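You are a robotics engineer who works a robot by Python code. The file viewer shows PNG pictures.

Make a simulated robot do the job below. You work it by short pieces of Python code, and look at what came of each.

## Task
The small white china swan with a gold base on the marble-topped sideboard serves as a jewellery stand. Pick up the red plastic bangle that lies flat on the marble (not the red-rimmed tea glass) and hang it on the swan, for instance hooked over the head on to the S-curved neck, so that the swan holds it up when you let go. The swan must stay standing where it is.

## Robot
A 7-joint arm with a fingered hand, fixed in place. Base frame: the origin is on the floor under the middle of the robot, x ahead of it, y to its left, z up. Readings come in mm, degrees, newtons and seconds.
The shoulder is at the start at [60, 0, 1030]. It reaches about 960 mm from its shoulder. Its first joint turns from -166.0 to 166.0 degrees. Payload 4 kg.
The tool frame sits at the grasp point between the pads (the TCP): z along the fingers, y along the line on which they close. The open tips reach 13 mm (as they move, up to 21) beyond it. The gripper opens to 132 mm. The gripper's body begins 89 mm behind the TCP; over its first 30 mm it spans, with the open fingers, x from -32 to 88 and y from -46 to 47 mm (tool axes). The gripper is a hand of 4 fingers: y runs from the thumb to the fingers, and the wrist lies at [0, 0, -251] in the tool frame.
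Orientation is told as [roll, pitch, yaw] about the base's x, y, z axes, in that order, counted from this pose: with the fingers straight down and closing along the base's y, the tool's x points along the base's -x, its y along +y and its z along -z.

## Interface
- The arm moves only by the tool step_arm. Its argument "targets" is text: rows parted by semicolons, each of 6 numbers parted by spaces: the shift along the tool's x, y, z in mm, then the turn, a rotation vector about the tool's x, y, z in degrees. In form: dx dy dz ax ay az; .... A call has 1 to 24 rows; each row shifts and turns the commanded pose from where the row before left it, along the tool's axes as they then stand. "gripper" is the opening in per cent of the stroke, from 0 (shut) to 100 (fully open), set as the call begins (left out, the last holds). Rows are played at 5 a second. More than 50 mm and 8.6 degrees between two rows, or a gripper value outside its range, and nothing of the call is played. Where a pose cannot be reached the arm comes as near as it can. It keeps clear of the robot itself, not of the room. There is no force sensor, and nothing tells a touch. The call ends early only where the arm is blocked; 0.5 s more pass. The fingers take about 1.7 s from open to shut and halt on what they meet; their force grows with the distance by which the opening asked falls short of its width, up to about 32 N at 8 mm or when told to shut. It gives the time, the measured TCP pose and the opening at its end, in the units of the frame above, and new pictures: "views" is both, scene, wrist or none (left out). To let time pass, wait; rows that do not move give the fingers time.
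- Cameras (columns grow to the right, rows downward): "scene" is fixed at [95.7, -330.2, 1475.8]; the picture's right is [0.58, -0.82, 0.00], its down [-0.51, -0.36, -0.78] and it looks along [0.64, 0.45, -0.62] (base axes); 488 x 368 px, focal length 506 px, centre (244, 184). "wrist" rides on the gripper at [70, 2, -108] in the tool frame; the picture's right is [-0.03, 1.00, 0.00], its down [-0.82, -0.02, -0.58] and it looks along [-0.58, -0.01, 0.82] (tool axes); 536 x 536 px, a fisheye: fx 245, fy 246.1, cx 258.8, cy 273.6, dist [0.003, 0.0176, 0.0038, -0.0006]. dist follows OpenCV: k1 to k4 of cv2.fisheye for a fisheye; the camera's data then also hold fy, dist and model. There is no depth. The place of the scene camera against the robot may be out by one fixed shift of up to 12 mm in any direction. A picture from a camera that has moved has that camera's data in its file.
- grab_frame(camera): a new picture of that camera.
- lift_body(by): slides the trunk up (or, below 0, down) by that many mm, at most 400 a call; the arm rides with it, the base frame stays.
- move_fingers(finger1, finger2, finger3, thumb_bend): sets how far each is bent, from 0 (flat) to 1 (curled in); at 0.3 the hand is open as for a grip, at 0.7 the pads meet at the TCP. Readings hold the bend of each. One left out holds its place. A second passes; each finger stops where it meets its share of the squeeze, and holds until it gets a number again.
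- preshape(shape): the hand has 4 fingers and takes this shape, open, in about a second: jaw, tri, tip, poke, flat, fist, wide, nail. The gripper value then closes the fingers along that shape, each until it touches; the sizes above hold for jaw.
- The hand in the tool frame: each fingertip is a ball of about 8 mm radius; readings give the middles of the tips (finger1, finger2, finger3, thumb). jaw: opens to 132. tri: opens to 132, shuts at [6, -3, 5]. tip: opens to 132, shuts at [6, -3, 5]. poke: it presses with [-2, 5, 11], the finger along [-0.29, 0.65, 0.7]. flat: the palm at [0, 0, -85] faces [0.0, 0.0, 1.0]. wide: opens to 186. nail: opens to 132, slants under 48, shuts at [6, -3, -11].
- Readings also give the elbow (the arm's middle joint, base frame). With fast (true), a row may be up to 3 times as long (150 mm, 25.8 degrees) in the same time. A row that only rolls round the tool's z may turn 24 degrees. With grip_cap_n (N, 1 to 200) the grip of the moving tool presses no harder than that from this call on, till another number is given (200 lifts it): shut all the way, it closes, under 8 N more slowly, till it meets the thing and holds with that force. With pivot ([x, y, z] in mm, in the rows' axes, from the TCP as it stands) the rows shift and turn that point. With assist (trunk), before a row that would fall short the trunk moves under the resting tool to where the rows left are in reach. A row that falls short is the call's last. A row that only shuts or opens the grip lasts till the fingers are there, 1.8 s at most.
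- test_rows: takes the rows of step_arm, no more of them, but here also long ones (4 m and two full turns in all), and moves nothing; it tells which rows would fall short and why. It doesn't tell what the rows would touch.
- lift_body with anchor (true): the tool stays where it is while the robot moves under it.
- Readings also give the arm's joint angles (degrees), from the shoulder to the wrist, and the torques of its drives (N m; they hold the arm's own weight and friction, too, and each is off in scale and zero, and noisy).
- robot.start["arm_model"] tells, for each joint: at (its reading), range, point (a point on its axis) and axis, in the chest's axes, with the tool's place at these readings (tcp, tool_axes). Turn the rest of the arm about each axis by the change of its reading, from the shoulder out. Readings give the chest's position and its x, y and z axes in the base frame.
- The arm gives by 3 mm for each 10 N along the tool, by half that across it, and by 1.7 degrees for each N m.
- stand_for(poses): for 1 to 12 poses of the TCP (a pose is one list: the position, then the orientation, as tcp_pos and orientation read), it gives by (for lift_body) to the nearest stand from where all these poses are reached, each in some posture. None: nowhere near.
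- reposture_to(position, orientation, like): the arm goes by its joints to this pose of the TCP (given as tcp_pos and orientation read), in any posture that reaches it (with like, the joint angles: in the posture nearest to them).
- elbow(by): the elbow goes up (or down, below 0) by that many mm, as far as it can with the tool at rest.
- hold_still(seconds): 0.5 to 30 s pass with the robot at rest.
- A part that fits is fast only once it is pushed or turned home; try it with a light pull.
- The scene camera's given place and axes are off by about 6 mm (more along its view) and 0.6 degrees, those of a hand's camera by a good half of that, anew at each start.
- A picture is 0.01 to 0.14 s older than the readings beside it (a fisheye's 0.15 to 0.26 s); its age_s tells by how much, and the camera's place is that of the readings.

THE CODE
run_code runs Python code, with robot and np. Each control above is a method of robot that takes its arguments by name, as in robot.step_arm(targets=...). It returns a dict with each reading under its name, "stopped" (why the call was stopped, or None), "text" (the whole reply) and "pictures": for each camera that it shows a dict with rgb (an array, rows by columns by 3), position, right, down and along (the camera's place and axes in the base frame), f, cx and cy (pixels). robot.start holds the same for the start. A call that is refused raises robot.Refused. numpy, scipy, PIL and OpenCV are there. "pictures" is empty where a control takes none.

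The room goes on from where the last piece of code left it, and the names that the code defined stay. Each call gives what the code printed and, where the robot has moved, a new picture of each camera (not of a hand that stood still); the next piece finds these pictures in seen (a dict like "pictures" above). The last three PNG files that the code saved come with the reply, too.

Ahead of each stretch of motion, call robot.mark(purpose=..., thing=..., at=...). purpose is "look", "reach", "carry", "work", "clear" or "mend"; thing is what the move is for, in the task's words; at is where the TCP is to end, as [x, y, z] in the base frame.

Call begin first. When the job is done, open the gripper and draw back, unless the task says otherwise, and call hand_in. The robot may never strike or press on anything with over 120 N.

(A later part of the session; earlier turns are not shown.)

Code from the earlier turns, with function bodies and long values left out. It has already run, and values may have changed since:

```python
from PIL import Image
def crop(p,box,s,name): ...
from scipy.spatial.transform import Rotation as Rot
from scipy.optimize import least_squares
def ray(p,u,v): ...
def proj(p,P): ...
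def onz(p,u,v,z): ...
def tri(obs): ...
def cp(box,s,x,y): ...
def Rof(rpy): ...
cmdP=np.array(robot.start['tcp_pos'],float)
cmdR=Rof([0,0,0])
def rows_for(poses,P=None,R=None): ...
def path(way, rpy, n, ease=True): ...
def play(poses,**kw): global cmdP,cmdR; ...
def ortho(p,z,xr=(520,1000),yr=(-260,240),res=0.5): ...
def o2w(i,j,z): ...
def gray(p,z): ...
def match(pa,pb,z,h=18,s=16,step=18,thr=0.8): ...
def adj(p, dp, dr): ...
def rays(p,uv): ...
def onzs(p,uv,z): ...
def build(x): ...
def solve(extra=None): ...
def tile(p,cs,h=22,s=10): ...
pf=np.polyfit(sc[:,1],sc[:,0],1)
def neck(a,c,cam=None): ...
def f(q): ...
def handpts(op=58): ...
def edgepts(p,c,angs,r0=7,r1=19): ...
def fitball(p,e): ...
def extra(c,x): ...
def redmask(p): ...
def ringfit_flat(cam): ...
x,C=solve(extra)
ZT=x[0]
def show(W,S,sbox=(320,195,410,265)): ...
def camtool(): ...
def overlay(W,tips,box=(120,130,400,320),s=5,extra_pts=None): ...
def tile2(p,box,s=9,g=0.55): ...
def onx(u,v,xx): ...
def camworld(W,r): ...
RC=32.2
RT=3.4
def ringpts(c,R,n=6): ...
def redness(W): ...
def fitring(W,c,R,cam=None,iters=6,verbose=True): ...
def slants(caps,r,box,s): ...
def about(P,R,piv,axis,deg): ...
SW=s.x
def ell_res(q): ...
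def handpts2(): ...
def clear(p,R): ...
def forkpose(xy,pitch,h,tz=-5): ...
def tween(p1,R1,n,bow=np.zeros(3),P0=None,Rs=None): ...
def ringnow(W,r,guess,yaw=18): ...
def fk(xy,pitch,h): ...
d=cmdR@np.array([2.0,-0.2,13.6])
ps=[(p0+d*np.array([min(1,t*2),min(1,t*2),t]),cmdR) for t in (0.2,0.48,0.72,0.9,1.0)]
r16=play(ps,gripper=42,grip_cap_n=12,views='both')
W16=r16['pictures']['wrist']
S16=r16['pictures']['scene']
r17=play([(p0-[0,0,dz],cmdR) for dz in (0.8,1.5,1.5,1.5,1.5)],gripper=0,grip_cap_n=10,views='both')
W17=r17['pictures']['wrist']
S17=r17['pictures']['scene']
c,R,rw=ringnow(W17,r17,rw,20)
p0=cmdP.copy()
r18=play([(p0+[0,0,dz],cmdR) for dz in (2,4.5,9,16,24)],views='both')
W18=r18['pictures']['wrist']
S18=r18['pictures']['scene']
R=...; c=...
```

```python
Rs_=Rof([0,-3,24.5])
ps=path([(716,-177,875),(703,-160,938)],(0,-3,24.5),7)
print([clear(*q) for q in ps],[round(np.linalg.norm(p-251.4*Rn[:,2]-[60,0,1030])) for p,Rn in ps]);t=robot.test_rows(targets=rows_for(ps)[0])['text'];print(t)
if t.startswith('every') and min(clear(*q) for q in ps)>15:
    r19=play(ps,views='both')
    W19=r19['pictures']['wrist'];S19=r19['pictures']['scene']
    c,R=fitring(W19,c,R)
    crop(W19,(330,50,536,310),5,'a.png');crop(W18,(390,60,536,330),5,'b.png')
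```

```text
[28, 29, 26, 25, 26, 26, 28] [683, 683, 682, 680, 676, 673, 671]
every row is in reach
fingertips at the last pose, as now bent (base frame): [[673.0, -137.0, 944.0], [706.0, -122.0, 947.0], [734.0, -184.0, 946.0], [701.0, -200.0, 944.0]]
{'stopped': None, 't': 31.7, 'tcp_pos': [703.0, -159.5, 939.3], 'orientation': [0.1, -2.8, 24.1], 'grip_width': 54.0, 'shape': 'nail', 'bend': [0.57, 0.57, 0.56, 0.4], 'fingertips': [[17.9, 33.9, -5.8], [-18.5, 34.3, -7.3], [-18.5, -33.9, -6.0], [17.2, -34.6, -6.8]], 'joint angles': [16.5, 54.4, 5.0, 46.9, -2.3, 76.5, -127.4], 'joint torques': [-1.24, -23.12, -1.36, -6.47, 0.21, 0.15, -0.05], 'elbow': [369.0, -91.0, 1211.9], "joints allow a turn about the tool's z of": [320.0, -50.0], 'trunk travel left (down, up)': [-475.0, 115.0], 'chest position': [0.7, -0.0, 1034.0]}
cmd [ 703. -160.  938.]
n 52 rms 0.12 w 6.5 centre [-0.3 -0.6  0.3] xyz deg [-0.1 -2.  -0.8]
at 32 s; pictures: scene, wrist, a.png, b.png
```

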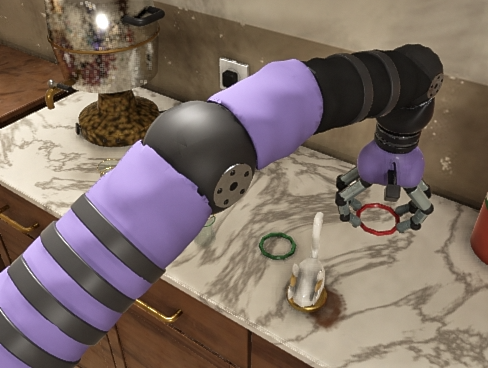

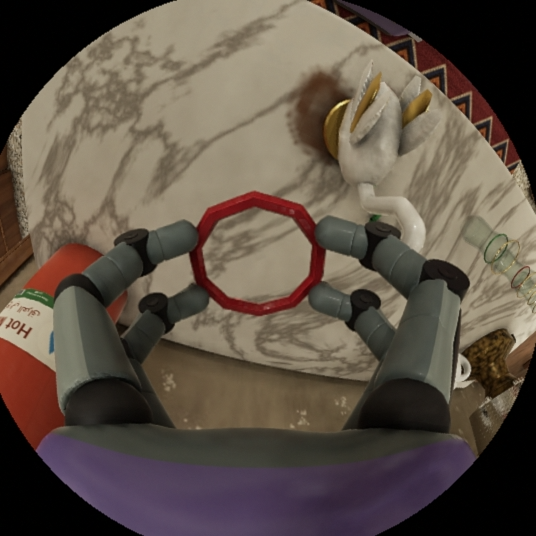

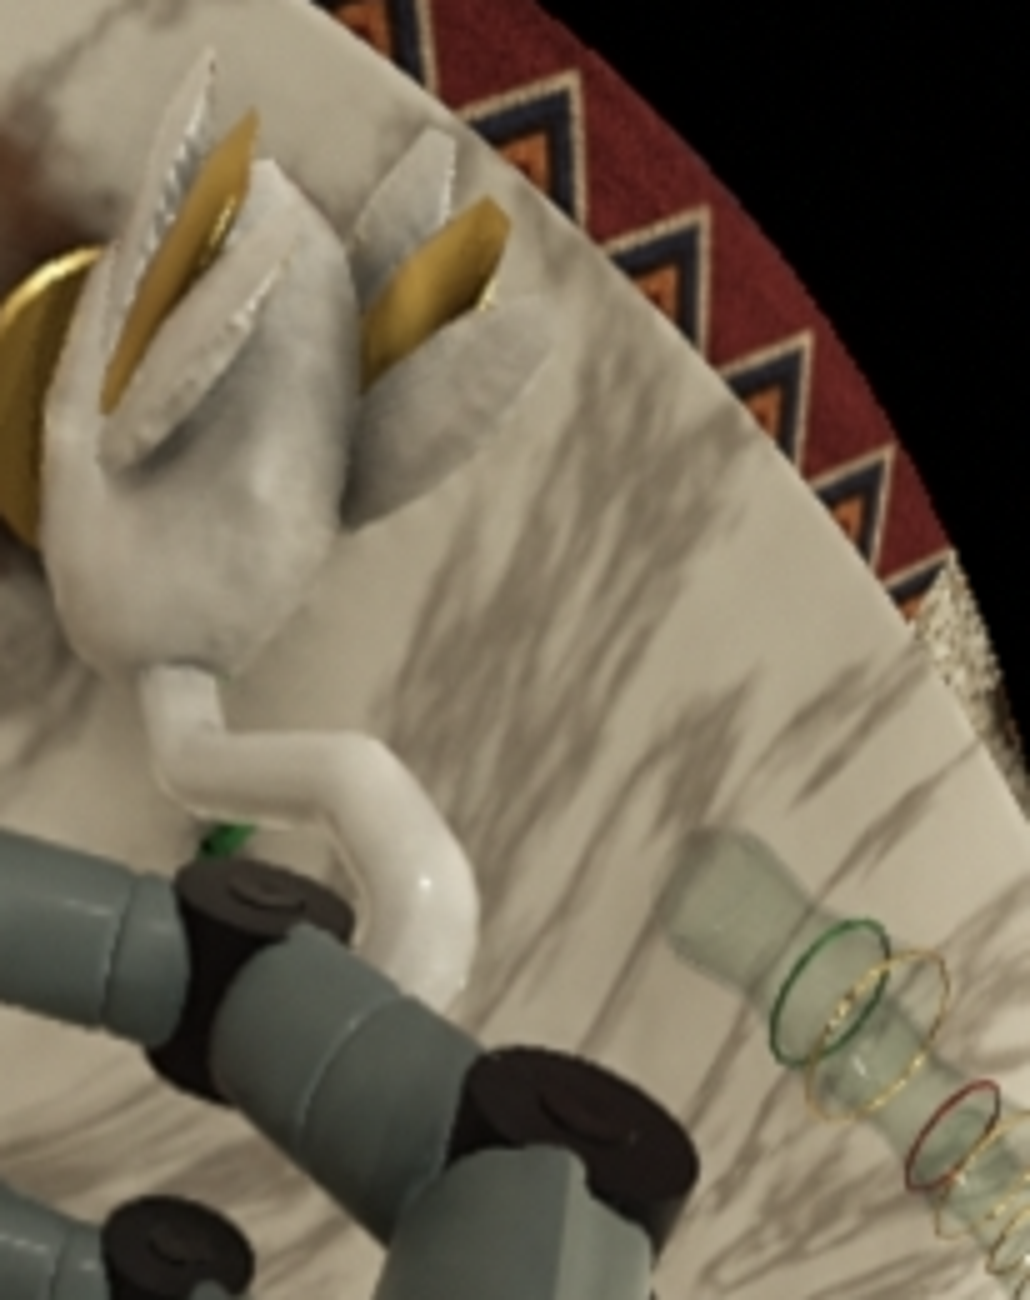

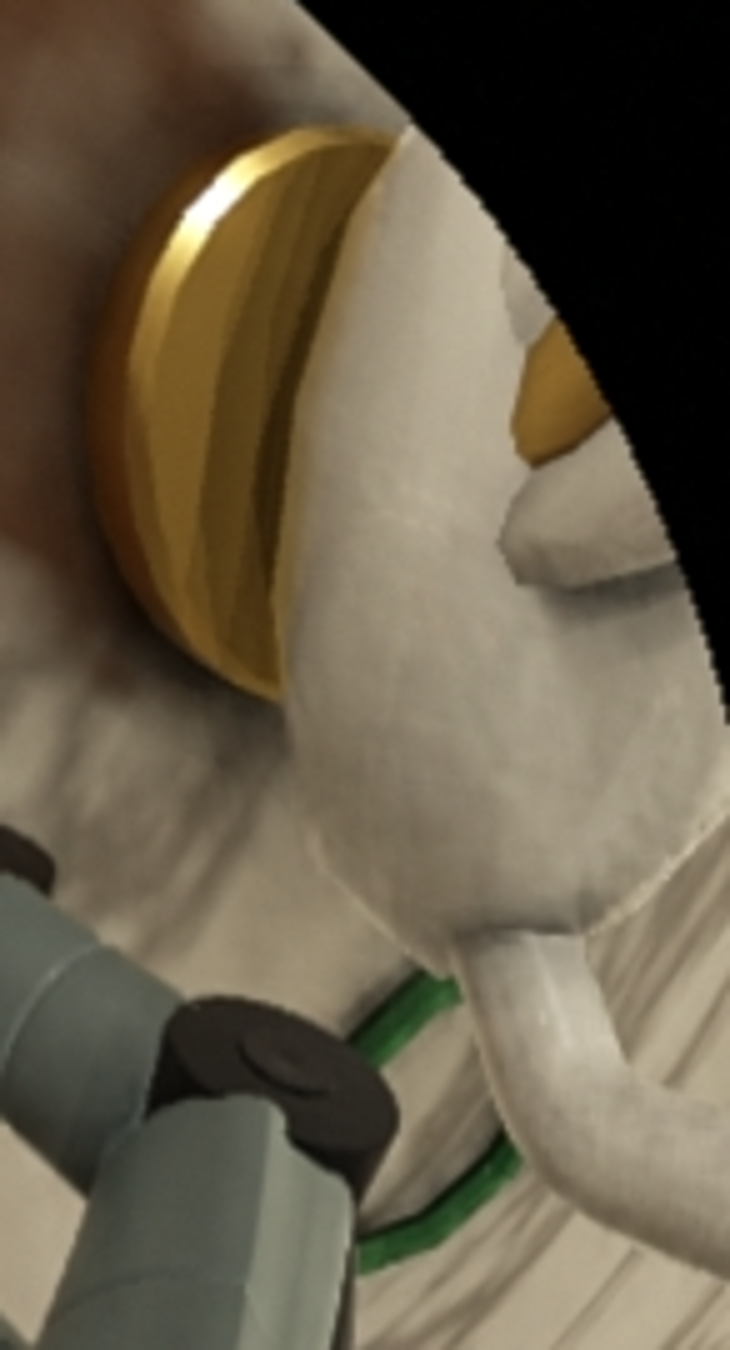

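```python
C19=camworld(W19,r19);C18=camworld(W18,r18);C1=C['W1'];CS=C['S']
w19=np.array([cp((330,50),5,*q) for q in [(180,675),(187,730),(205,772),(280,775),(348,780),(395,840),(418,900),(418,970)]])
w18=np.array([cp((390,60),5,*q) for q in [(520,940),(552,1050),(590,1135),(720,1190)]])
w1=np.array([cp((0,20),5,*q) for q in [(478,555),(460,590),(430,622),(340,610),(235,598),(165,645),(135,705),(158,768),(200,820),(275,885)]])
def onplane(cam,uv,a,cc):
    n=np.array([-np.sin(np.radians(a)),np.cos(np.radians(a)),0]);P0=np.array([650,cc,0])
    d=rays(cam,uv);o=cam['position'];return o+d*(((P0-o)@n)/(d@n))[:,None]
def dens(P,k=20): return np.vstack([P[i]+(P[i+1]-P[i])*t for i in range(len(P)-1) for t in np.linspace(0,1,k)])
def f(q):
    A=onplane(C1,w1,*q);D=dens(A,60);out=[]
    for cam,w in((C19,w19),(C18,w18)):
        B=onplane(cam,w,*q);k=np.linalg.norm(B[:,None]-D[None],axis=2).argmin(1);out.append((B-D[k]).ravel())
    uv=proj(CS,A);out.append((uv[:,0]-np.polyval(pf,uv[:,1]))[:-1]*1.2)
    return np.concatenate(out)
s=least_squares(f,SW,diff_step=1e-3);SW=s.x;print(SW,np.sqrt(np.mean(s.fun**2)))
hs=np.array([np.cos(np.radians(SW[0])),np.sin(np.radians(SW[0])),0]);ns=np.array([-hs[1],hs[0],0]);O=np.array([650,SW[1],0])
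def sf(P): P=np.atleast_2d(P)-O;return np.c_[P@hs,P@ns,P[:,2]]
def fs(q): q=np.atleast_2d(q);return O+q[:,:1]*hs+q[:,1:2]*ns+q[:,2:3]*np.array([0,0,1.])
for nm,cam,w in(('W1',C1,w1),('W19',C19,w19),('W18',C18,w18)): print(nm,sf(onplane(cam,w,*SW))[:,[0,2]].round(1).tolist())
oS=[cp((280,200),9,*q) for q in [(180,575),(215,540),(265,520),(350,540),(385,580),(403,640),(403,720),(385,820),(340,900)]]
oW1=[cp((0,20),5,*q) for q in [(560,150),(595,230),(615,320),(616,420),(602,515),(530,580),(415,535),(360,475),(333,425),(308,320)]]
o19=[cp((330,50),5,*q) for q in [(75,320),(45,420),(42,540),(70,640),(125,678),(235,672),(300,590),(338,535),(358,400),(352,280),(310,205)]]
o18=[cp((390,60),5,*q) for q in [(405,130),(345,230),(297,400),(278,580),(285,720),(318,868),(440,972),(610,922),(725,820)]]
def ell_res(q):
    cc=fs(q[:3])[0];Rq=Rot.from_rotvec(np.radians(q[6])*ns).as_matrix()
    A=np.array([Rq@hs/q[3],ns/q[4],Rq@np.array([0,0,1])/q[5]]);out=[]
    for cam,o in((CS,oS),(C1,oW1),(C19,o19),(C18,o18)):
        d=rays(cam,o)@A.T;p=A@(cam['position']-cc);d/=np.linalg.norm(d,axis=1)[:,None]
        out.append((np.linalg.norm(np.cross(d,p),axis=1)-1)*28)
    return np.concatenate(out)
e=least_squares(ell_res,[-35,0,830,50,27,25,0]);EL=e.x;print('body',EL.round(1),e.fun.round(1))
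def t2(*o): X,rs=tri(o);return sf(X)[0].round(1),rs
print('R wing root',t2((C19,*cp((330,50),5,112,468)),(C18,*cp((390,60),5,508,560))))
print('R gold root',t2((C19,*cp((330,50),5,108,412)),(C18,*cp((390,60),5,530,462))))
print('R front feather tip',t2((C19,*cp((330,50),5,275,165)),(CS,*cp((280,200),9,352,690))))
print('L front feather tip',t2((C19,*cp((330,50),5,552,310)),(CS,*cp((280,200),9,135,615))))
print('L gold tip',t2((C19,*cp((330,50),5,500,205)),(CS,*cp((280,200),9,110,765))))
print('R gold tip',t2((C19,*cp((330,50),5,255,110)),(CS,*cp((280,200),9,325,810))))
print('base rim',sf(onzs(C18,[cp((390,60),5,*q) for q in[(92,400),(100,520),(150,630),(105,300),(150,210)]],ZT+1)).round(1))
print('base top rim',sf(onzs(C18,[cp((390,60),5,*q) for q in[(150,400),(165,520),(215,640),(190,260),(270,170),(350,148)]],ZT+10)).round(1))
```

```text
[ 22.04090658 -82.56125781] 1.037413644868844
W1 [[8.2, 846.1], [12.9, 854.6], [15.9, 865.4], [8.3, 884.7], [0.8, 904.0], [3.0, 919.0], [8.4, 927.6], [16.8, 928.7], [25.3, 926.3], [38.4, 919.8]]
W19 [[4.2, 845.5], [11.7, 852.6], [15.3, 862.5], [5.8, 886.1], [-1.1, 903.6], [0.9, 917.5], [4.7, 925.6], [11.6, 930.2]]
W18 [[6.5, 845.4], [13.3, 854.4], [17.0, 862.6], [11.8, 877.0]]
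body [-34.4   2.2 831.4  50.   26.5  28.3   2.3] [-1.3 -0.7 -0.4  1.2  1.9  1.4 -0.1 -0.2 -0.8  1.8  0.9 -0.2 -1.2  0.1
  0.5  0.1  0.3 -0.1 -2.1 -1.4 -0.1  0.4  0.3 -2.3 -1.8 -1.9  0.5 -0.1
  1.1  0.3 -1.  -0.1  0.1  0.1  0.1  0.8  0.7  0.5  1. ]
R wing root (array([-28.8, -17.3, 843.4]), [0.5, 0.5])
R gold root (array([-37.5, -19.9, 845.5]), [0.9, 0.9])
R front feather tip (array([-74.7, -16.4, 890.2]), [2.3, 2.3])
L front feather tip (array([-67.2,  23.3, 892.8]), [0.2, 0.2])
L gold tip (array([-82.6,  24.9, 873. ]), [1.1, 1.1])
R gold tip (array([-85.1, -13.3, 872.7]), [0.6, 0.6])
base rim [[-32.  -30.3 792.8]
 [-18.4 -27.3 792.8]
 [ -5.9 -17.6 792.8]
 [-43.4 -29.8 792.8]
 [-54.4 -24.7 792.8]]
base top rim [[-33.4 -28.7 801.8]
 [-20.7 -24.6 801.8]
 [ -7.8 -14.5 801.8]
 [-48.9 -25.3 801.8]
 [-60.6 -15.7 801.8]
 [-65.6  -4.6 801.8]]
at 32 s; pictures: none, as the robot has not moved
```

```python
def onlat(cam,uv,lat):
    d=rays(cam,uv);o=cam['position'];return sf(o+d*(((O+lat*ns-o)@ns)/(d@ns))[:,None])
print('L lead',onlat(C19,[cp((330,50),5,*q) for q in [(347,530),(400,508),(450,482),(490,440),(525,392),(552,340),(548,300)]],22.5)[:,[0,2]].round(1).tolist())
print('L trail',onlat(C19,[cp((330,50),5,*q) for q in [(365,390),(420,345),(480,312)]],22.5)[:,[0,2]].round(1).tolist())
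print('R lead (W1)',onlat(C1,[cp((0,20),5,*q) for q in [(325,418),(265,388),(208,352)]],-17)[:,[0,2]].round(1).tolist())
print('R lead (W18)',onlat(C18,[cp((390,60),5,*q) for q in [(520,582),(580,586),(630,578),(675,562)]],-17)[:,[0,2]].round(1).tolist())
print('R lead (W19)',onlat(C19,[cp((330,50),5,*q) for q in [(125,470),(170,430),(225,375),(262,315),(295,235)]],-16)[:,[0,2]].round(1).tolist())
print('L lead (W1)',onlat(C1,[cp((0,20),5,*q) for q in [(520,330),(470,312),(420,270),(365,200)]],20)[:,[0,2]].round(1).tolist())
# neck thickness
def width(cam,box,s,a,b):
    p=onplane(cam,[cp(box,s,(a[0]+b[0])/2,(a[1]+b[1])/2)],*SW)[0];d=rays(cam,[cp(box,s,*a),cp(box,s,*b)]);d/=np.linalg.norm(d,axis=1)[:,None]
    return round(np.linalg.norm(d[0]-d[1])*np.linalg.norm(p-cam['position']),1)
print('neck',width(C19,(330,50),5,(142,700),(218,695)),width(C19,(330,50),5,(280,732),(280,822)),width(C19,(330,50),5,(358,915),(478,915)),width(C18,(390,60),5,(478,1030),(605,995)),width(C18,(390,60),5,(560,1195),(632,1075)),width(C1,(0,20),5,(85,705),(185,698)),width(C1,(0,20),5,(168,845),(228,785)))
Image.fromarray(np.clip(255*(np.array(crop(W19,(330,50,450,200),8,'a.png'))/255.)**0.8,0,255).astype(np.uint8)).save('a.png')
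```

```text
L lead [[-26.8, 852.2], [-33.7, 866.5], [-40.2, 878.1], [-47.9, 885.6], [-55.6, 891.2], [-63.2, 894.7], [-68.4, 892.3]]
L trail [[-50.2, 849.7], [-59.2, 863.5], [-65.5, 877.5]]
R lead (W1) [[-26.4, 851.3], [-33.6, 863.3], [-41.3, 873.2]]
R lead (W18) [[-26.9, 845.0], [-28.5, 851.2], [-30.6, 855.7], [-33.0, 859.3]]
R lead (W19) [[-29.5, 845.8], [-38.2, 861.6], [-48.0, 877.6], [-56.8, 886.1], [-67.2, 892.2]]
L lead (W1) [[-25.2, 842.3], [-28.8, 855.2], [-36.2, 864.9], [-47.7, 873.0]]
neck 13.4 13.0 14.9 13.6 13.0 12.8 10.7
at 32 s; pictures: a.png
```

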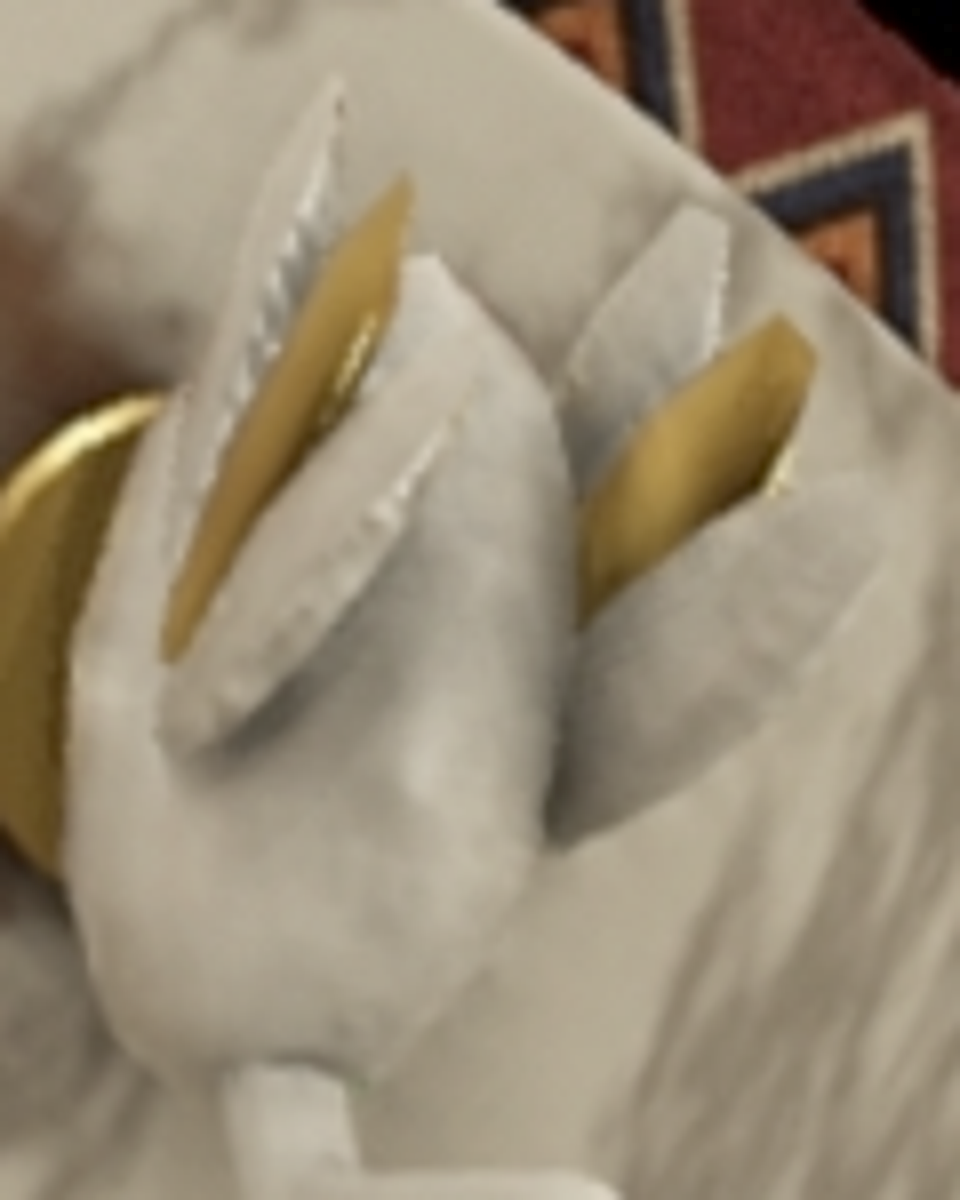

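```python
import time
# swan model in its own frame (along, lateral about the body's axis, z)
NK=np.array([[2,0,839],[6,0,845.5],[12.6,0,854],[16,0,863],[7,0,885.5],[-0.3,0,904],[2,0,918.3],[7,0,927],[15,0,929.3],[25,0,926.3]]);NR=6.5
def segd(P,A,B):
    t=np.clip(((P-A)@(B-A))/((B-A)@(B-A)),0,1);V=P-A-t[...,None]*(B-A);n=np.linalg.norm(V,axis=-1)+1e-9;return n,V/n[...,None]
def elld(P,cc,ax,Rm=np.eye(3)):
    Q=(P-cc)@Rm;k0=np.linalg.norm(Q/ax,axis=-1);g=Q/ax**2;k1=np.linalg.norm(g,axis=-1)+1e-12
    return k0*(k0-1)/k1,(g/k1[...,None])@Rm.T
LE=np.array([[-30,844],[-30.3,853],[-36.5,865],[-43.5,876.5],[-50.5,883.5],[-58,889],[-65,891.5]])
def obstacles(P,dzb=0,dw=0):
    out=[elld(P,np.array([-34.4,0,831.4]),np.array([50,26.5,28.3]))]
    ds=[segd(P,NK[i],NK[i+1]) for i in range(4)];k=np.argmin([d[0] for d in ds],0)
    out.append((np.choose(k,[d[0] for d in ds])-NR,np.choose(k[...,None],[d[1] for d in ds])))
    sg=np.where(P[...,1:2]>0,1,-1)*np.array([0,1,0])+np.array([1,0,1]);Pm=P*sg
    ds=[segd(Pm,np.array([LE[i,0],19.3,LE[i,1]]),np.array([LE[i+1,0],19.3,LE[i+1,1]])) for i in range(3)];k=np.argmin([d[0] for d in ds],0)
    out.append((np.choose(k,[d[0] for d in ds])-3.3,np.choose(k[...,None],[d[1] for d in ds])*sg))
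    rr=np.hypot(P[...,0]+34.4,P[...,1])+1e-9;a=np.maximum(rr-30.5,0);b=np.maximum(P[...,2]-799.8,0);n=np.hypot(a,b)+1e-9
    out.append((n-2.2,np.stack([(P[...,0]+34.4)/rr*a/n,P[...,1]/rr*a/n,b/n],-1)))
    out.append((P[...,2]-ZT,np.broadcast_to(np.array([0,0,1.]),P.shape)))
    return np.stack([o[0] for o in out],-1),np.stack([o[1] for o in out],-2)
V10=np.array([[RC*np.cos(a),RC*np.sin(a),0] for a in np.radians(np.arange(0,361,36))])
LP=np.vstack([V10[i]+(V10[i+1]-V10[i])*t for i in range(10) for t in np.arange(6)/6])
def sim(c0,Rr,mu,T=0.7,dt=1e-4):
    B=len(c0);xx=np.array(c0,float);Rr=np.array(Rr);v=np.zeros((B,3));w=np.zeros((B,3));I=np.array([490.,490,980]);mu=np.array(mu)[:,None,None]
    st=np.zeros((B,len(LP),5,3));k=1.5e5;cd=350
    for it in range(int(T/dt)):
        rp=np.einsum('bij,nj->bni',Rr,LP);d,n=obstacles(xx[:,None]+rp);pen=RT-d;on=pen>0
        ii=np.nonzero(on);st[~on]=0
        F=np.zeros((B,3));Tq=np.zeros((B,3));F[:,2]=-9810
        if len(ii[0]):
            nn=n[ii];arm=rp[ii[0],ii[1]]-RT*nn;vp=v[ii[0]]+np.cross(w[ii[0]],arm);vn=np.sum(vp*nn,1);vt=vp-vn[:,None]*nn
            fn=np.maximum(k*pen[ii]-cd*vn*np.minimum(1,pen[ii]/0.03),0)
            s_=st[ii]+vt*dt;s_-=np.sum(s_*nn,1)[:,None]*nn;ft=-k*s_-cd*0.6*vt;fm=np.linalg.norm(ft,axis=1)+1e-9;lim=mu[ii[0],0,0]*fn
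            sc_=np.minimum(1,lim/fm);ft*=sc_[:,None];sn=np.linalg.norm(s_,axis=1)*k+1e-9;st[ii]=s_*np.minimum(1,lim/sn)[:,None]
            f=fn[:,None]*nn+ft;np.add.at(F,ii[0],f);np.add.at(Tq,ii[0],np.cross(arm,f))
        v+=F*dt;wb=np.einsum('bji,bj->bi',Rr,w);tb=np.einsum('bji,bj->bi',Rr,Tq);wb+=dt*(tb-np.cross(wb,I*wb))/I;w=np.einsum('bij,bj->bi',Rr,wb)
        xx+=v*dt;Rr=Rot.from_rotvec(w*dt).as_matrix()@Rr
    P=xx[:,None]+np.einsum('bij,nj->bni',Rr,LP);return xx,Rr,P[...,2].min(1)-RT-ZT,v
def mind(cc,Rr): return (obstacles(cc+LP@Rr.T)[0]-RT).min(0)
cases=[]
for tilt,a,z in((-10,-2,871),(0,-1,865),(8,0,861),(0,5,866)):
    Rr=Rot.from_euler('y',tilt,degrees=True).as_matrix();print(tilt,a,z,mind(np.array([a,0,z]),Rr).round(1))
    for mu in(0.25,0.4,0.6,0.8,1.0): cases.append((tilt,a,z,mu,np.array([a,0.7,z]),Rr))
t0=time.time();X,RR,low,vv=sim([q[4] for q in cases],[q[5] for q in cases],[q[3] for q in cases],T=0.6,dt=2e-4);print(time.time()-t0)
for q,xx,Rr,l,v_ in zip(cases,X,RR,low,vv): print(q[:4],xx.round(1),'tilt',np.degrees(np.arccos(Rr[2,2])).round(0),'above marble',l.round(1),'v',np.linalg.norm(v_).round(0))
```

```text
-10 -2 871 [ 2.3  7.1  1.6 60.  70.2]
0 -1 865 [ 1.9  4.8  1.6 59.6 69.8]
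8 0 861 [ 2.4  6.5  2.5 57.4 61.3]
0 5 866 [ 3.2 10.5  7.  60.6 70.8]
3.3940014839172363
(-10, -2, 871, 0.25) [ 3.000e-01 -6.900e+00  8.259e+02] tilt 84.0 above marble -0.0 v 15.0
(-10, -2, 871, 0.4) [-3.00e-01  2.60e+00  8.27e+02] tilt 84.0 above marble -0.1 v 15.0
(-10, -2, 871, 0.6) [ -5.2  -1.2 829.9] tilt 77.0 above marble 3.3 v 0.0
(-10, -2, 871, 0.8) [-9.200e+00  3.000e-01  8.325e+02] tilt 71.0 above marble 6.8 v 0.0
(-10, -2, 871, 1.0) [-12.   -0.9 833.7] tilt 68.0 above marble 8.6 v 0.0
(0, -1, 865, 0.25) [5.000e-01 1.400e+00 8.269e+02] tilt 82.0 above marble -0.1 v 10.0
(0, -1, 865, 0.4) [-8.000e-01  5.500e+00  8.265e+02] tilt 85.0 above marble -0.1 v 22.0
(0, -1, 865, 0.6) [-8.100e+00  1.000e-01  8.319e+02] tilt 73.0 above marble 6.0 v 0.0
(0, -1, 865, 0.8) [-1.100e+01  4.000e-01  8.333e+02] tilt 69.0 above marble 8.0 v 0.0
(0, -1, 865, 1.0) [-1.370e+01 -4.000e-01  8.342e+02] tilt 67.0 above marble 9.4 v 0.0
(8, 0, 861, 0.25) [ 3.00e-01 -1.70e+00  8.27e+02] tilt 82.0 above marble -0.1 v 8.0
(8, 0, 861, 0.4) [-7.00e-01  2.30e+00  8.27e+02] tilt 83.0 above marble -0.1 v 12.0
(8, 0, 861, 0.6) [-8.600e+00  2.000e-01  8.321e+02] tilt 72.0 above marble 6.3 v 0.0
(8, 0, 861, 0.8) [-1.190e+01  5.000e-01  8.336e+02] tilt 68.0 above marble 8.5 v 0.0
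(8, 0, 861, 1.0) [-1.420e+01  6.000e-01  8.343e+02] tilt 67.0 above marble 9.5 v 0.0
(0, 5, 866, 0.25) [  9.6  -0.  825.9] tilt 73.0 above marble -0.1 v 2.0
(0, 5, 866, 0.4) [4.200e+00 7.000e-01 8.266e+02] tilt 78.0 above marble -0.1 v 1.0
(0, 5, 866, 0.6) [  1.7   7.1 826.6] tilt 90.0 above marble -0.1 v 17.0
(0, 5, 866, 0.8) [ -5.   -1.  829.8] tilt 78.0 above marble 3.2 v 0.0
(0, 5, 866, 1.0) [-7.800e+00 -6.000e-01  8.317e+02] tilt 73.0 above marble 5.7 v 0.0
at 32 s; pictures: none, as the robot has not moved
```

```python
NKF=np.vstack([NK,[[31,0,923.3],[37.5,0,920]]]);NRF=np.array([6.5]*7+[7.0,6.6,5.6,2.6,0.6])
def neckd(P):
    ds=[];nn=[]
    for i in range(len(NKF)-1):
        A,B=NKF[i],NKF[i+1];t=np.clip(((P-A)@(B-A))/((B-A)@(B-A)),0,1);V=P-A-t[...,None]*(B-A);n=np.linalg.norm(V,axis=-1)+1e-9
        ds.append(n-(NRF[i]+(NRF[i+1]-NRF[i])*t));nn.append(V/n[...,None])
    k=np.argmin(ds,0);return np.choose(k,ds),np.choose(k[...,None],nn)
_ob=obstacles
def obstacles(P):
    d,n=_ob(P);d=d.copy();n=n.copy();d[...,1],n[...,1,:]=neckd(P);return d,n
def hangpose(a0,tau,psi,gap=1.0):
    # ring frame as the tool's: x toward the top corner, z away from the palm
    Rr=Rof([0,tau,psi]);zs=np.arange(948,930,-0.1)
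    for z in zs:
        cc=np.array([a0,0,z])-Rr[:,0]*RC
        if (neckd(cc+LP@Rr.T)[0]-RT).min()<gap: break
    return cc,Rr,z
cases=[]
for tau,psi in((22,0),(45,40),(62,52),(74,55)):
    for a0 in(8,11,14,17,20):
        cc,Rr,z=hangpose(a0,tau,psi)
        for mu in(0.25,0.35,0.5,0.8): cases.append((tau,psi,a0,mu,cc,Rr,z))
t0=time.time();X,RR,low,vv=sim([q[4] for q in cases],[q[5] for q in cases],[q[3] for q in cases],T=1.0,dt=2e-4);print(time.time()-t0)
for i in range(0,len(cases),4):
    s=''
    for j in range(i,i+4):
        P=X[j]+LP@RR[j].T;top=P[P[:,2].argmax()];s+=' | top %5.1f low %3.0f v%3.0f'%(top[0],low[j],np.linalg.norm(vv[j]))
    print(cases[i][:3],round(cases[i][6],1),s)
for tau,psi in((22,0),(45,40),(62,52),(74,55)):
    cc,Rr,z=hangpose(13,tau,psi);Pw=fs(cc)[0];Rw=Rof([0,tau,psi+SW[0]])
    print(tau,psi,Pw.round(0),(Pw-251.4*Rw[:,2]).round(0),np.linalg.norm(Pw-251.4*Rw[:,2]-[60,0,1030]).round(0),robot.test_rows(targets=rows_for([(np.array([700,-70,975.]),Rof([0,tau*.5,24+psi*.6])),(Pw+[0,0,5],Rw),(Pw,Rw)])[0])['text'][:400])
```

```text
31.38005566596985
(22, 0, 8) 939.0  | top  82.7 low  -0 v  0 | top   1.0 low  -0 v  0 | top   5.3 low  80 v  0 | top   7.8 low  80 v  0
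(22, 0, 11) 939.7  | top -66.2 low  63 v290 | top  53.9 low  46 v691 | top  11.0 low  80 v  0 | top  13.7 low  81 v  0
(22, 0, 14) 940.2  | top  97.6 low 140 v268 | top 205.3 low  -0 v674 | top  22.8 low  -0 v  0 | top  22.2 low  78 v  0
(22, 0, 17) 940.1  | top 146.1 low   1 v2287 | top 112.2 low  -0 v  0 | top 604.2 low 125 v336 | top  37.4 low  66 v 62
(22, 0, 20) 939.0  | top  88.3 low   0 v1875 | top  94.3 low 157 v888 | top  29.3 low  35 v226 | top -13.3 low  56 v  0
(45, 40, 8) 940.8  | top   0.4 low  -0 v  6 | top   5.1 low  80 v  2 | top   2.9 low  80 v 21 | top  12.7 low  81 v  1
(45, 40, 11) 940.9  | top  44.5 low  -0 v  0 | top  81.5 low  -0 v  1 | top  14.0 low  81 v  0 | top  21.3 low  81 v  4
(45, 40, 14) 940.7  | top 123.6 low  -0 v 71 | top  41.4 low  -0 v  0 | top 124.3 low  -0 v 32 | top  21.8 low  80 v  4
(45, 40, 17) 940.6  | top  77.5 low  -0 v  0 | top  97.0 low  -0 v  0 | top  80.6 low  -0 v216 | top  16.3 low  77 v 31
(45, 40, 20) 940.0  | top  54.8 low  -0 v  0 | top  31.0 low  -0 v  0 | top  65.4 low  -0 v  0 | top 108.5 low  -0 v  1
(62, 52, 8) 941.8  | top   1.0 low  -0 v  0 | top   5.1 low  80 v  6 | top  15.3 low  81 v  3 | top  12.5 low  82 v  1
(62, 52, 11) 941.5  | top  44.2 low  -0 v  0 | top  16.2 low  81 v  3 | top  20.1 low  81 v  9 | top  19.4 low  81 v  5
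(62, 52, 14) 940.9  | top  49.2 low  -0 v  0 | top  92.3 low  -0 v  0 | top  19.0 low  80 v  7 | top  18.0 low  80 v  1
(62, 52, 17) 940.9  | top  93.4 low  -0 v  0 | top  54.0 low  -0 v  0 | top 127.3 low   1 v 22 | top  17.7 low  80 v  0
(62, 52, 20) 941.0  | top  30.5 low  -0 v  0 | top  95.0 low  -0 v  0 | top  85.8 low  -0 v138 | top  18.6 low  72 v269
(74, 55, 8) 942.1  | top   0.1 low  -0 v  0 | top   0.2 low  74 v355 | top  14.4 low  81 v  4 | top  12.4 low  81 v  2
(74, 55, 11) 941.7  | top  15.1 low  81 v  3 | top  14.4 low  81 v  1 | top  18.9 low  81 v  6 | top  15.4 low  81 v  3
(74, 55, 14) 941.0  | top  54.3 low  -0 v  0 | top  17.7 low  81 v  5 | top  17.1 low  80 v  4 | top  17.0 low  81 v  9
(74, 55, 17) 941.0  | top  60.8 low  -0 v  0 | top 126.5 low  -0 v 40 | top  16.0 low  81 v  2 | top  15.9 low  81 v  2
(74, 55, 20) 941.4  | top  98.8 low  -0 v  0 | top  99.1 low  -0 v  0 | top  32.5 low  77 v 10 | top  19.5 low  80 v  0
22 0 [690. -66. 928.] [ 777.  -31. 1161.] 730.0 would fall short: row 1, 2, 3 (row 1: the arm is stretched; short by 12.0 mm and 2.0 degrees; no clear posture reaches the last pose from here; it does with the tool turned by [11.0, -28.0, 0.0] degrees about the base axes; with assist the robot looks for a place from which the rows are in reach)
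fingertips at the last pose, as now bent (base frame): [[664.0, -41.0, 942.0], [696.0, -28.0, 929.0], 
45 40 [673. -58. 918.] [ 756.   99. 1096.] 706.0 would fall short: row 1, 2, 3 (row 1: the arm is stretched; short by 38.0 mm and 14.0 degrees; the last pose is in reach with the trunk moved by 50.0 mm; with assist the robot looks for a place from which the rows are in reach)
fingertips at the last pose, as now bent (base frame): [[639.0, -49.0, 936.0], [652.0, -26.0, 911.0], [711.0, -59.0, 911.0], [700.0, -82.0, 936.0]]
62 52 [666. -63. 913.] [ 727.  150. 1031.] 684.0 would fall short: row 1, 2 (row 1: the arm is stretched; short by 49.0 mm and 23.0 degrees; another posture of the arm reaches the last pose; with assist the robot looks for a place from which the rows are in reach)
fingertips at the last pose, as now bent (base frame): [[633.0, -57.0, 932.0], [638.0, -40.0, 901.0], [703.0, -60.0, 901.0], [700.0, -76.0, 932.0]]
74 55 [664. -69. 910.] [718. 166. 980.] 681.0 would fall short: row 1, 2 (row 1: the arm is stretched; short by 56.0 mm and 30.0 degrees; another posture of the arm reaches the last pose; with assist the robot looks for a place from which the rows are in reach)
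fingertips at the last pose, as now bent (base frame): [[632.0, -61.0, 930.0], [634.0, -50.0, 896.0], [700.0, -66.0, 896.0], [699.0, -76.0, 930.0]]
at 32 s; pictures: scene, wrist
```

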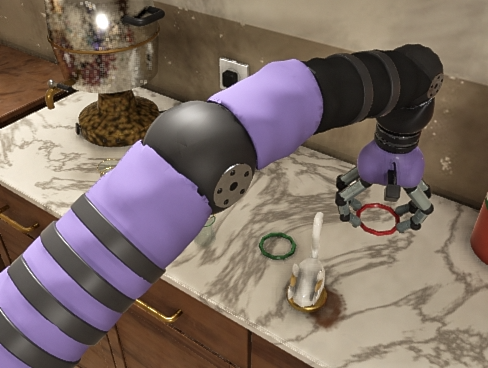

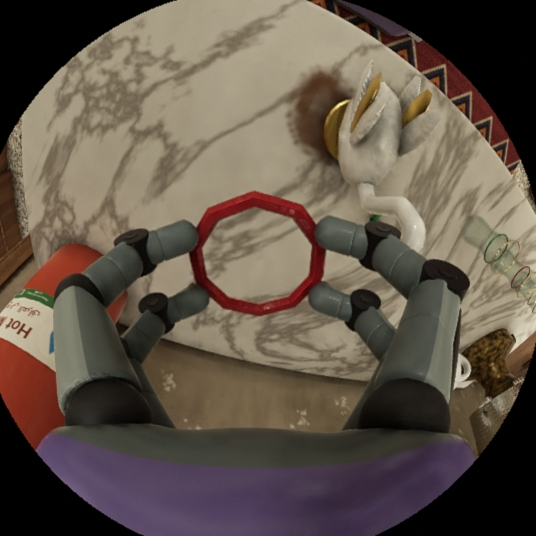

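```python
AM=robot.start['arm_model'];q0=np.array(AM['at']);AX=np.array(AM['axis']);AX/=np.linalg.norm(AX,axis=1)[:,None];PT=np.array(AM['point']);RNG=np.array(AM['range'])
def fk7(q,chest=(0.4,-0.2,1035.3)):
    Rm=np.eye(3);t=np.zeros(3);pts=[]
    for i in range(7):
        Q=Rot.from_rotvec(AX[i]*np.radians(q[i]-q0[i])).as_matrix();pts.append(Rm@PT[i]+t)
        t=t+Rm@(PT[i]-Q@PT[i]);Rm=Rm@Q
    return Rm@np.array(AM['tcp'])+t+chest,Rm@np.array(AM['tool_axes']).T,np.array(pts)+chest
qn=np.array(r19['joint angles']);print(fk7(qn)[0].round(1),r19['tcp_pos'])
def ik(P,Rw,qs,wq6=0.02):
    def f(q):
        p,Rm,_=fk7(q);return np.r_[p-P,5*Rot.from_matrix(Rm@Rw.T).as_rotvec(degrees=True),0.003*(q-qs),wq6*max(0,abs(q[5])-100)]
    s=least_squares(f,np.clip(qs,RNG[:,0]+1,RNG[:,1]-1),bounds=(RNG[:,0],RNG[:,1]));return s.x,np.linalg.norm(s.fun[:6])
def Rtilt(tau,az,yaw): return Rot.from_rotvec(np.radians(tau)*np.array([-np.sin(np.radians(az)),np.cos(np.radians(az)),0])).as_matrix()@Rof([0,0,yaw])
for tau,az in((78,75),(78,79),(72,73),(72,77),(65,70),(65,74)):
    cc,Rr,z=hangpose(12,tau,az-SW[0]);Pw=fs(cc)[0]
    for yawend in(az,az-180):
        q=qn.copy();rows=[]
        for t in np.linspace(0.1,1,10):
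            P=np.array([690,-100,960.])*(1-t)+Pw*t;Rw=Rtilt(tau*t,az+25*(1-t),24+(yawend-24)*t);q,err=ik(P,Rw,q);rows.append((P,Rw))
        print(tau,az,yawend,q.round(0),round(err,1),'elbow',fk7(q)[2][3].round(0),robot.test_rows(targets=rows_for(rows)[0])['text'].split('\n')[0][:230])
```

```text
[ 704.5 -159.2  936.5] [703.0, -159.5, 939.3]
78 75 75 [ -22.   81.  -30.   35.  -40.  103. -154.] 0.0 elbow [ 410.  122. 1055.] every row is in reach
78 75 -105 [-27.  85. -49.  35. -22. 100.  20.] 0.0 elbow [ 404.  140. 1040.] every row is in reach
78 79 79 [ -21.   75.  -16.   46.  -52.  100. -147.] 0.0 elbow [ 407.  119. 1091.] every row is in reach
78 79 -101 [-31.  82. -50.  46. -22.  91.  21.] 0.0 elbow [ 391.  166. 1059.] every row is in reach
72 73 73 [ -21.   80.  -29.   32.  -35.  104. -155.] 0.0 elbow [ 413.  113. 1060.] every row is in reach
72 73 -107 [-25.  84. -49.  32. -17. 101.  19.] 0.0 elbow [ 408.  129. 1047.] every row is in reach
72 77 77 [ -19.   74.  -15.   43.  -49.  100. -149.] 0.0 elbow [ 408.  110. 1099.] every row is in reach
72 77 -103 [-29.  80. -48.  43. -19.  93.  21.] 0.0 elbow [ 395.  154. 1072.] every row is in reach
65 70 70 [ -18.   81.  -30.   25.  -28.  107. -157.] 0.0 elbow [ 417.   98. 1058.] every row is in reach
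65 70 -110 [-21.  83. -49.  25. -11. 106.  19.] 0.0 elbow [ 415.  107. 1050.] every row is in reach
65 74 74 [ -18.   73.  -16.   39.  -42.  101. -151.] 0.0 elbow [ 410.  102. 1102.] every row is in reach
65 74 -106 [-26.  78. -45.  39. -16.  96.  20.] 0.0 elbow [ 402.  136. 1082.] every row is in reach
at 32 s; pictures: scene, wrist
```

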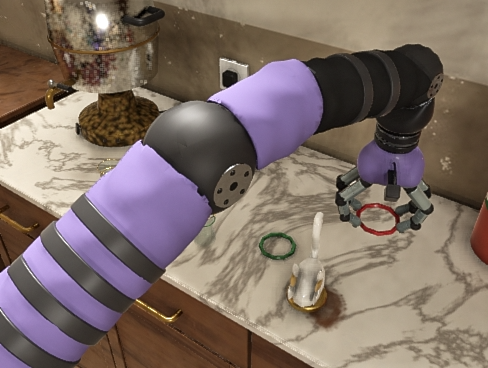

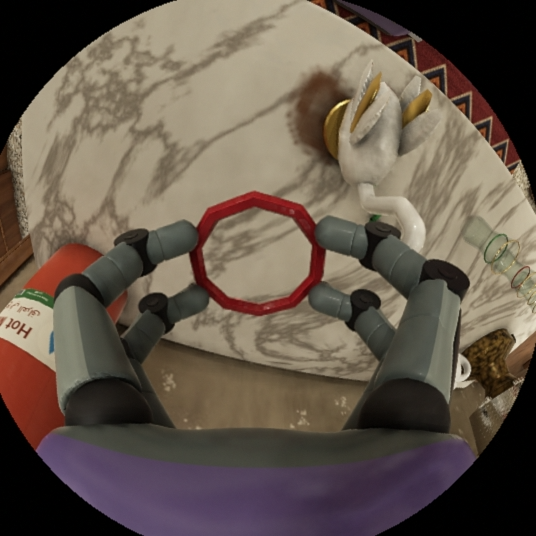

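```python
rng=np.random.default_rng(0);cases=[]
for tau,psi in((76,54),(82,56)):
    for a0 in(7,9.5,12,14.5):
        cc,Rr,z=hangpose(a0,tau,psi,gap=0.7)
        P=cc+LP@Rr.T;dn=neckd(P)[0]-RT
        print(tau,psi,a0,round(z,1),'bottom gap',dn[P[:,2]<905].min().round(1),'touch at',P[dn.argmin()].round(1))
        for mu in(0.22,0.3,0.4,0.6):
            for rep in range(2): cases.append((tau,psi,a0,mu,cc+np.r_[0,rng.normal()*1.0,0.5],Rr))
t0=time.time();X,RR,low,vv=sim([q[4] for q in cases],[q[5] for q in cases],[q[3] for q in cases],T=0.9,dt=1.5e-4);print(time.time()-t0)
for i in range(0,len(cases),8):
    s=''
    for j in range(i,i+8):
        P=X[j]+LP@RR[j].T;top=P[P[:,2].argmax()];n=-RR[j][:,2]
        s+=(' |' if j%2==0 else '')+(' %4.1f/%3.0f'%(top[0],np.degrees(np.arctan2(n[1],n[0]))) if top[2]>930 else '  %7s'%('back' if top[0]<6 else 'front'))
    print(cases[i][:3],s)
```

```text
76 54 7 941.7 bottom gap 3.8 touch at [ 15.1  -5.  938.7]
76 54 9.5 941.4 bottom gap 5.2 touch at [ 14.9  -3.3 939.4]
76 54 12 941.1 bottom gap 6.6 touch at [ 17.4  -3.3 939.1]
76 54 14.5 940.6 bottom gap 7.9 touch at [ 17.2  -1.7 939.6]
82 56 7 948.0 bottom gap -1.4 touch at [ 12.    7.4 884.2]
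82 56 9.5 948.0 bottom gap -0.0 touch at [ 14.5   7.4 884.2]
82 56 12 944.7 bottom gap 0.7 touch at [ 14.3   9.1 881.9]
82 56 14.5 940.6 bottom gap 1.1 touch at [ 17.2  -1.6 939.6]
29.940566062927246
(76, 54, 7)  |     back     back |     back     back |     back  4.4/ 31 |  8.6/ 27 11.4/  1
(76, 54, 9.5)  |  2.2/ 54     back |  7.7/ 25  5.8/-12 |  9.3/ 43 15.0/-16 |  9.1/ 56 13.0/  4
(76, 54, 12)  |  6.6/ -1  9.4/ -7 | 16.4/-29 16.4/-15 | 15.4/-26 20.1/-37 | 13.8/  6 12.1/ 49
(76, 54, 14.5)  |    front    front | 14.8/ 53 14.7/ 54 | 14.8/ 53 17.6/-13 | 14.8/ 54 17.0/ -4
(82, 56, 7)  |     back     back |     back     back |     back     back |  2.8/ 61 14.0/-21
(82, 56, 9.5)  |     back 18.6/-49 | 17.5/-37 16.8/-38 | 13.2/ -3  8.0/ 40 | 16.3/-25 16.9/-31
(82, 56, 12)  |    front    front | 15.4/-21 10.0/ 27 | 14.6/-13 14.2/ 19 | 11.5/ 55 11.3/ 57
(82, 56, 14.5)  | 16.0/ 40    front | 14.4/ 54 14.5/ 56 | 14.5/ 55 14.6/ 55 | 16.0/ 21 15.1/ 36
at 32 s; pictures: none, as the robot has not moved
```

```python
def handmodel(op=34,tz=-6):
    pts=[]
    for sx in(18,-18):
        for sy in(1,-1):
            ch=np.array([(op,tz,8.5),(op+20,-18,10.5),(op+28,-50,12),(36,-85,13)])
            for i in range(3):
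                for t in np.linspace(0,1,5): q=ch[i]+(ch[i+1]-ch[i])*t;pts.append((sx,sy*q[0],q[1],q[2]))
            pts.append((sx,sy*(op-3),tz+8,3.5))
    for x_ in(-14,0,14):
        for y_ in(-28,-14,0,14,28): pts.append((x_,y_,-104,19))
    pts.append((72,2,-112,20));pts.append((45,0,-125,14))
    return np.array(pts,float)
FE=[(np.array([-32,s_*19.3+3,848.]),np.array([-68,s_*19.3+3,888.])) for s_ in(1,-1)]+[(np.array([-45,s_*19.3+4,848.]),np.array([-84,s_*19.3+4,870.])) for s_ in(1,-1)]
def swand(Pw):
    Q=sf(Pw);d=np.minimum(neckd(Q)[0],elld(Q,np.array([-34.4,2.2,831.4]),np.array([50,26.5,28.3]))[0])
    for A,B in FE: d=np.minimum(d,segd(Q,A,B)[0]-9)
    return d
cR=np.array([-0.3,-0.6,0.3])
def gaps(p,Rn,op=34,tz=-6):
    H=handmodel(op,tz);return round(float((swand(p+(LP+cR)@Rn.T)-RT).min()),1),round(float((swand(p+H[:,:3]@Rn.T)-H[:,3]).min()),1)
TAU,AZ=79,77
cc,Rr,z=hangpose(13,TAU,AZ-SW[0],0.7);Pf=fs(cc)[0];Rf=Rof([0,TAU,AZ]);print(Pf.round(1),z,gaps(Pf,Rf),gaps(Pf,Rf,43,4))
Ppre=Pf-36*Rf[:,2]-6*Rf[:,1]+[0,0,3];print(Ppre.round(1))
from scipy.interpolate import CubicSpline
K=np.array([cmdP,[694,-128,968],[684,-78,984],[679,-42,958],Ppre]);sK=np.r_[0,np.cumsum(np.linalg.norm(np.diff(K,axis=0),axis=1))];sp=CubicSpline(sK/sK[-1],K,bc_type='natural')
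ps=[];n=18
for i in range(1,n+1):
    t=i/n;t=0.45*t+0.55*(0.5-0.5*np.cos(np.pi*t))
    Rw=Rtilt(TAU*t,80+35*(1-t),24.5+(80-24.5)*t)@Rot.from_rotvec(np.radians(-3*(1-t))*np.array([0,1,0])).as_matrix()
    ps.append((sp(t),Rw))
q=qn.copy();prev=cmdR
for p,Rw in ps:
    q,err=ik(p,Rw,q);print(p.round(0),gaps(p,Rw),'wrist',(p-251.4*Rw[:,2]).round(0),round(np.linalg.norm(p-251.4*Rw[:,2]-[60,0,1030])),q.round(0),round(np.degrees(Rot.from_matrix(prev.T@Rw).magnitude()),1));prev=Rw
print(robot.test_rows(targets=rows_for(ps+[(Pf+[0,0,6],Rf),(Pf,Rf),(Pf-50*Rf[:,2],Rof([0,TAU,82]))])[0])['text'])
```

```text
[663.4 -71.7 909.3] 940.8999999999984 (0.5, 7.9) (0.5, 19.2)
[677.2 -38.6 919.2]
[ 702. -156.  942.] (49.2, 29.2) wrist [ 686. -153. 1193.] 665 [  16.   52.    5.   51.   -4.   74. -128.] 2.8
[ 701. -152.  947.] (45.4, 26.9) wrist [ 681. -136. 1197.] 657 [  14.   50.    4.   54.   -6.   71. -128.] 3.6
[ 699. -146.  952.] (41.2, 24.0) wrist [ 675. -116. 1201.] 649 [  12.   47.    3.   58.   -8.   68. -128.] 4.4
[ 697. -139.  959.] (36.8, 21.9) wrist [ 669.  -92. 1204.] 640 [   9.   45.    2.   62.  -12.   66. -128.] 5.1
[ 695. -131.  965.] (32.8, 21.5) wrist [ 664.  -65. 1206.] 633 [   6.   43.   -0.   65.  -16.   64. -127.] 5.8
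[ 692. -122.  972.] (29.7, 22.5) wrist [ 660.  -34. 1206.] 626 [   2.   42.   -2.   67.  -21.   63. -126.] 6.4
[ 690. -111.  978.] (28.1, 24.3) wrist [ 658.   -0. 1202.] 622 [  -2.   42.   -4.   68.  -26.   64. -125.] 6.9
[688. -98. 983.] (28.1, 25.9) wrist [ 658.   34. 1194.] 621 [  -7.   43.   -6.   69.  -31.   66. -124.] 7.3
[685. -85. 985.] (29.2, 26.9) wrist [ 660.   69. 1181.] 623 [ -11.   44.   -8.   68.  -36.   69. -124.] 7.6
[683. -72. 983.] (30.8, 28.7) wrist [ 664.  102. 1163.] 627 [ -15.   47.   -9.   66.  -39.   73. -125.] 7.8
[681. -60. 977.] (32.8, 31.4) wrist [ 671.  132. 1139.] 634 [ -18.   50.  -10.   64.  -43.   78. -126.] 7.8
[680. -50. 969.] (34.8, 34.6) wrist [ 678.  158. 1111.] 643 [ -20.   55.  -12.   60.  -45.   83. -129.] 7.6
[679. -43. 959.] (36.5, 37.5) wrist [ 686.  176. 1082.] 653 [ -21.   59.  -12.   56.  -47.   88. -133.] 7.3
[678. -39. 950.] (36.7, 38.9) wrist [ 695.  189. 1054.] 663 [ -22.   64.  -13.   52.  -49.   92. -137.] 6.8
[678. -38. 940.] (35.2, 36.6) wrist [ 703.  197. 1027.] 672 [ -22.   69.  -14.   47.  -50.   96. -141.] 6.2
[678. -38. 932.] (33.2, 34.3) wrist [ 710.  201. 1003.] 681 [ -22.   73.  -15.   42.  -51.  100. -145.] 5.4
[677. -38. 925.] (30.6, 32.8) wrist [716. 203. 983.] 688 [ -24.   78.  -23.   37.  -46.  101. -151.] 4.5
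[677. -39. 919.] (27.6, 29.4) wrist [720. 204. 967.] 694 [ -26.   83.  -34.   32.  -38.  103. -157.] 3.6
every row is in reach
fingertips at the last pose, as now bent (base frame): [[642.0, -17.0, 939.0], [643.0, -9.0, 904.0], [710.0, -20.0, 903.0], [710.0, -27.0, 939.0]]
at 32 s; pictures: scene, wrist
```

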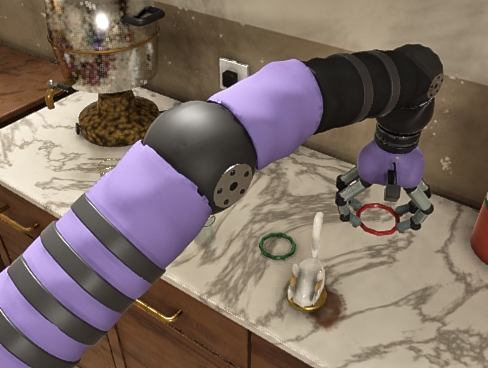

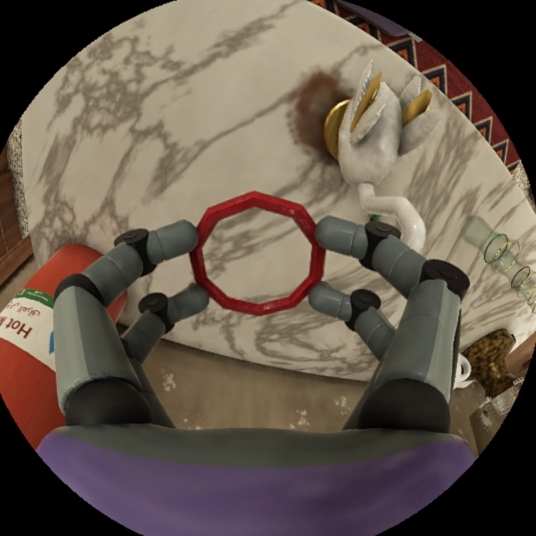

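```python
Ppre=Pf-29*Rf[:,2]-5*Rf[:,1]+[0,0,3]
K=np.array([cmdP,[694,-128,969],[684,-80,984],[677,-47,958],Ppre]);sK=np.r_[0,np.cumsum(np.linalg.norm(np.diff(K,axis=0),axis=1))];sp=CubicSpline(sK/sK[-1],K,bc_type='natural')
ts=[0.45*t+0.55*(0.5-0.5*np.cos(np.pi*t)) for t in np.arange(1,19)/18]
ps=[(sp(t),Rw) for t,(p,Rw) in zip(ts,ps)]
g=np.array([gaps(*q) for q in ps]);print(g.min(0),g[-1]);t=robot.test_rows(targets=rows_for(ps)[0])['text'];print(t)
if t.startswith('every') and g.min()>15:
    robot.mark(purpose="carry",thing="red plastic bangle",at=[round(float(v)) for v in Pf])
    r20=play(ps,views='both')
    W20=r20['pictures']['wrist'];S20=r20['pictures']['scene']
    c,R=fitring(W20,c,R)
    crop(W20,(130,110,400,350),5,'a.png');crop(S20,(240,130,380,330),6,'b.png')
```

```text
[21.4 21.8] [21.4 23.7]
every row is in reach
fingertips at the last pose, as now bent (base frame): [[642.0, -37.0, 938.0], [644.0, -29.0, 903.0], [711.0, -42.0, 903.0], [710.0, -49.0, 938.0]]
{'stopped': None, 't': 35.7, 'tcp_pos': [675.7, -44.0, 919.4], 'orientation': [0.3, 79.1, 80.2], 'grip_width': 54.0, 'shape': 'nail', 'bend': [0.57, 0.57, 0.57, 0.4], 'fingertips': [[17.9, 33.9, -5.8], [-18.4, 33.1, -6.5], [-18.5, -33.9, -6.0], [17.2, -34.6, -6.8]], 'joint angles': [-21.2, 79.8, -15.9, 34.6, -54.0, 104.8, -152.4], 'joint torques': [-1.81, -25.28, -4.45, -4.85, -0.82, 0.55, 0.08], 'elbow': [409.1, 124.9, 1057.2], "joints allow a turn about the tool's z of": [340.0, -20.0], 'trunk travel left (down, up)': [-475.0, 115.0], 'chest position': [0.4, 0.2, 1034.1]}
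cmd [674.7 -45.1 917.8]
n 53 rms 0.15 w 6.2 centre [-0.1 -0.5  0.2] xyz deg [-0.4 -2.3 -0.8]
at 36 s; pictures: scene, wrist, a.png, b.png
```

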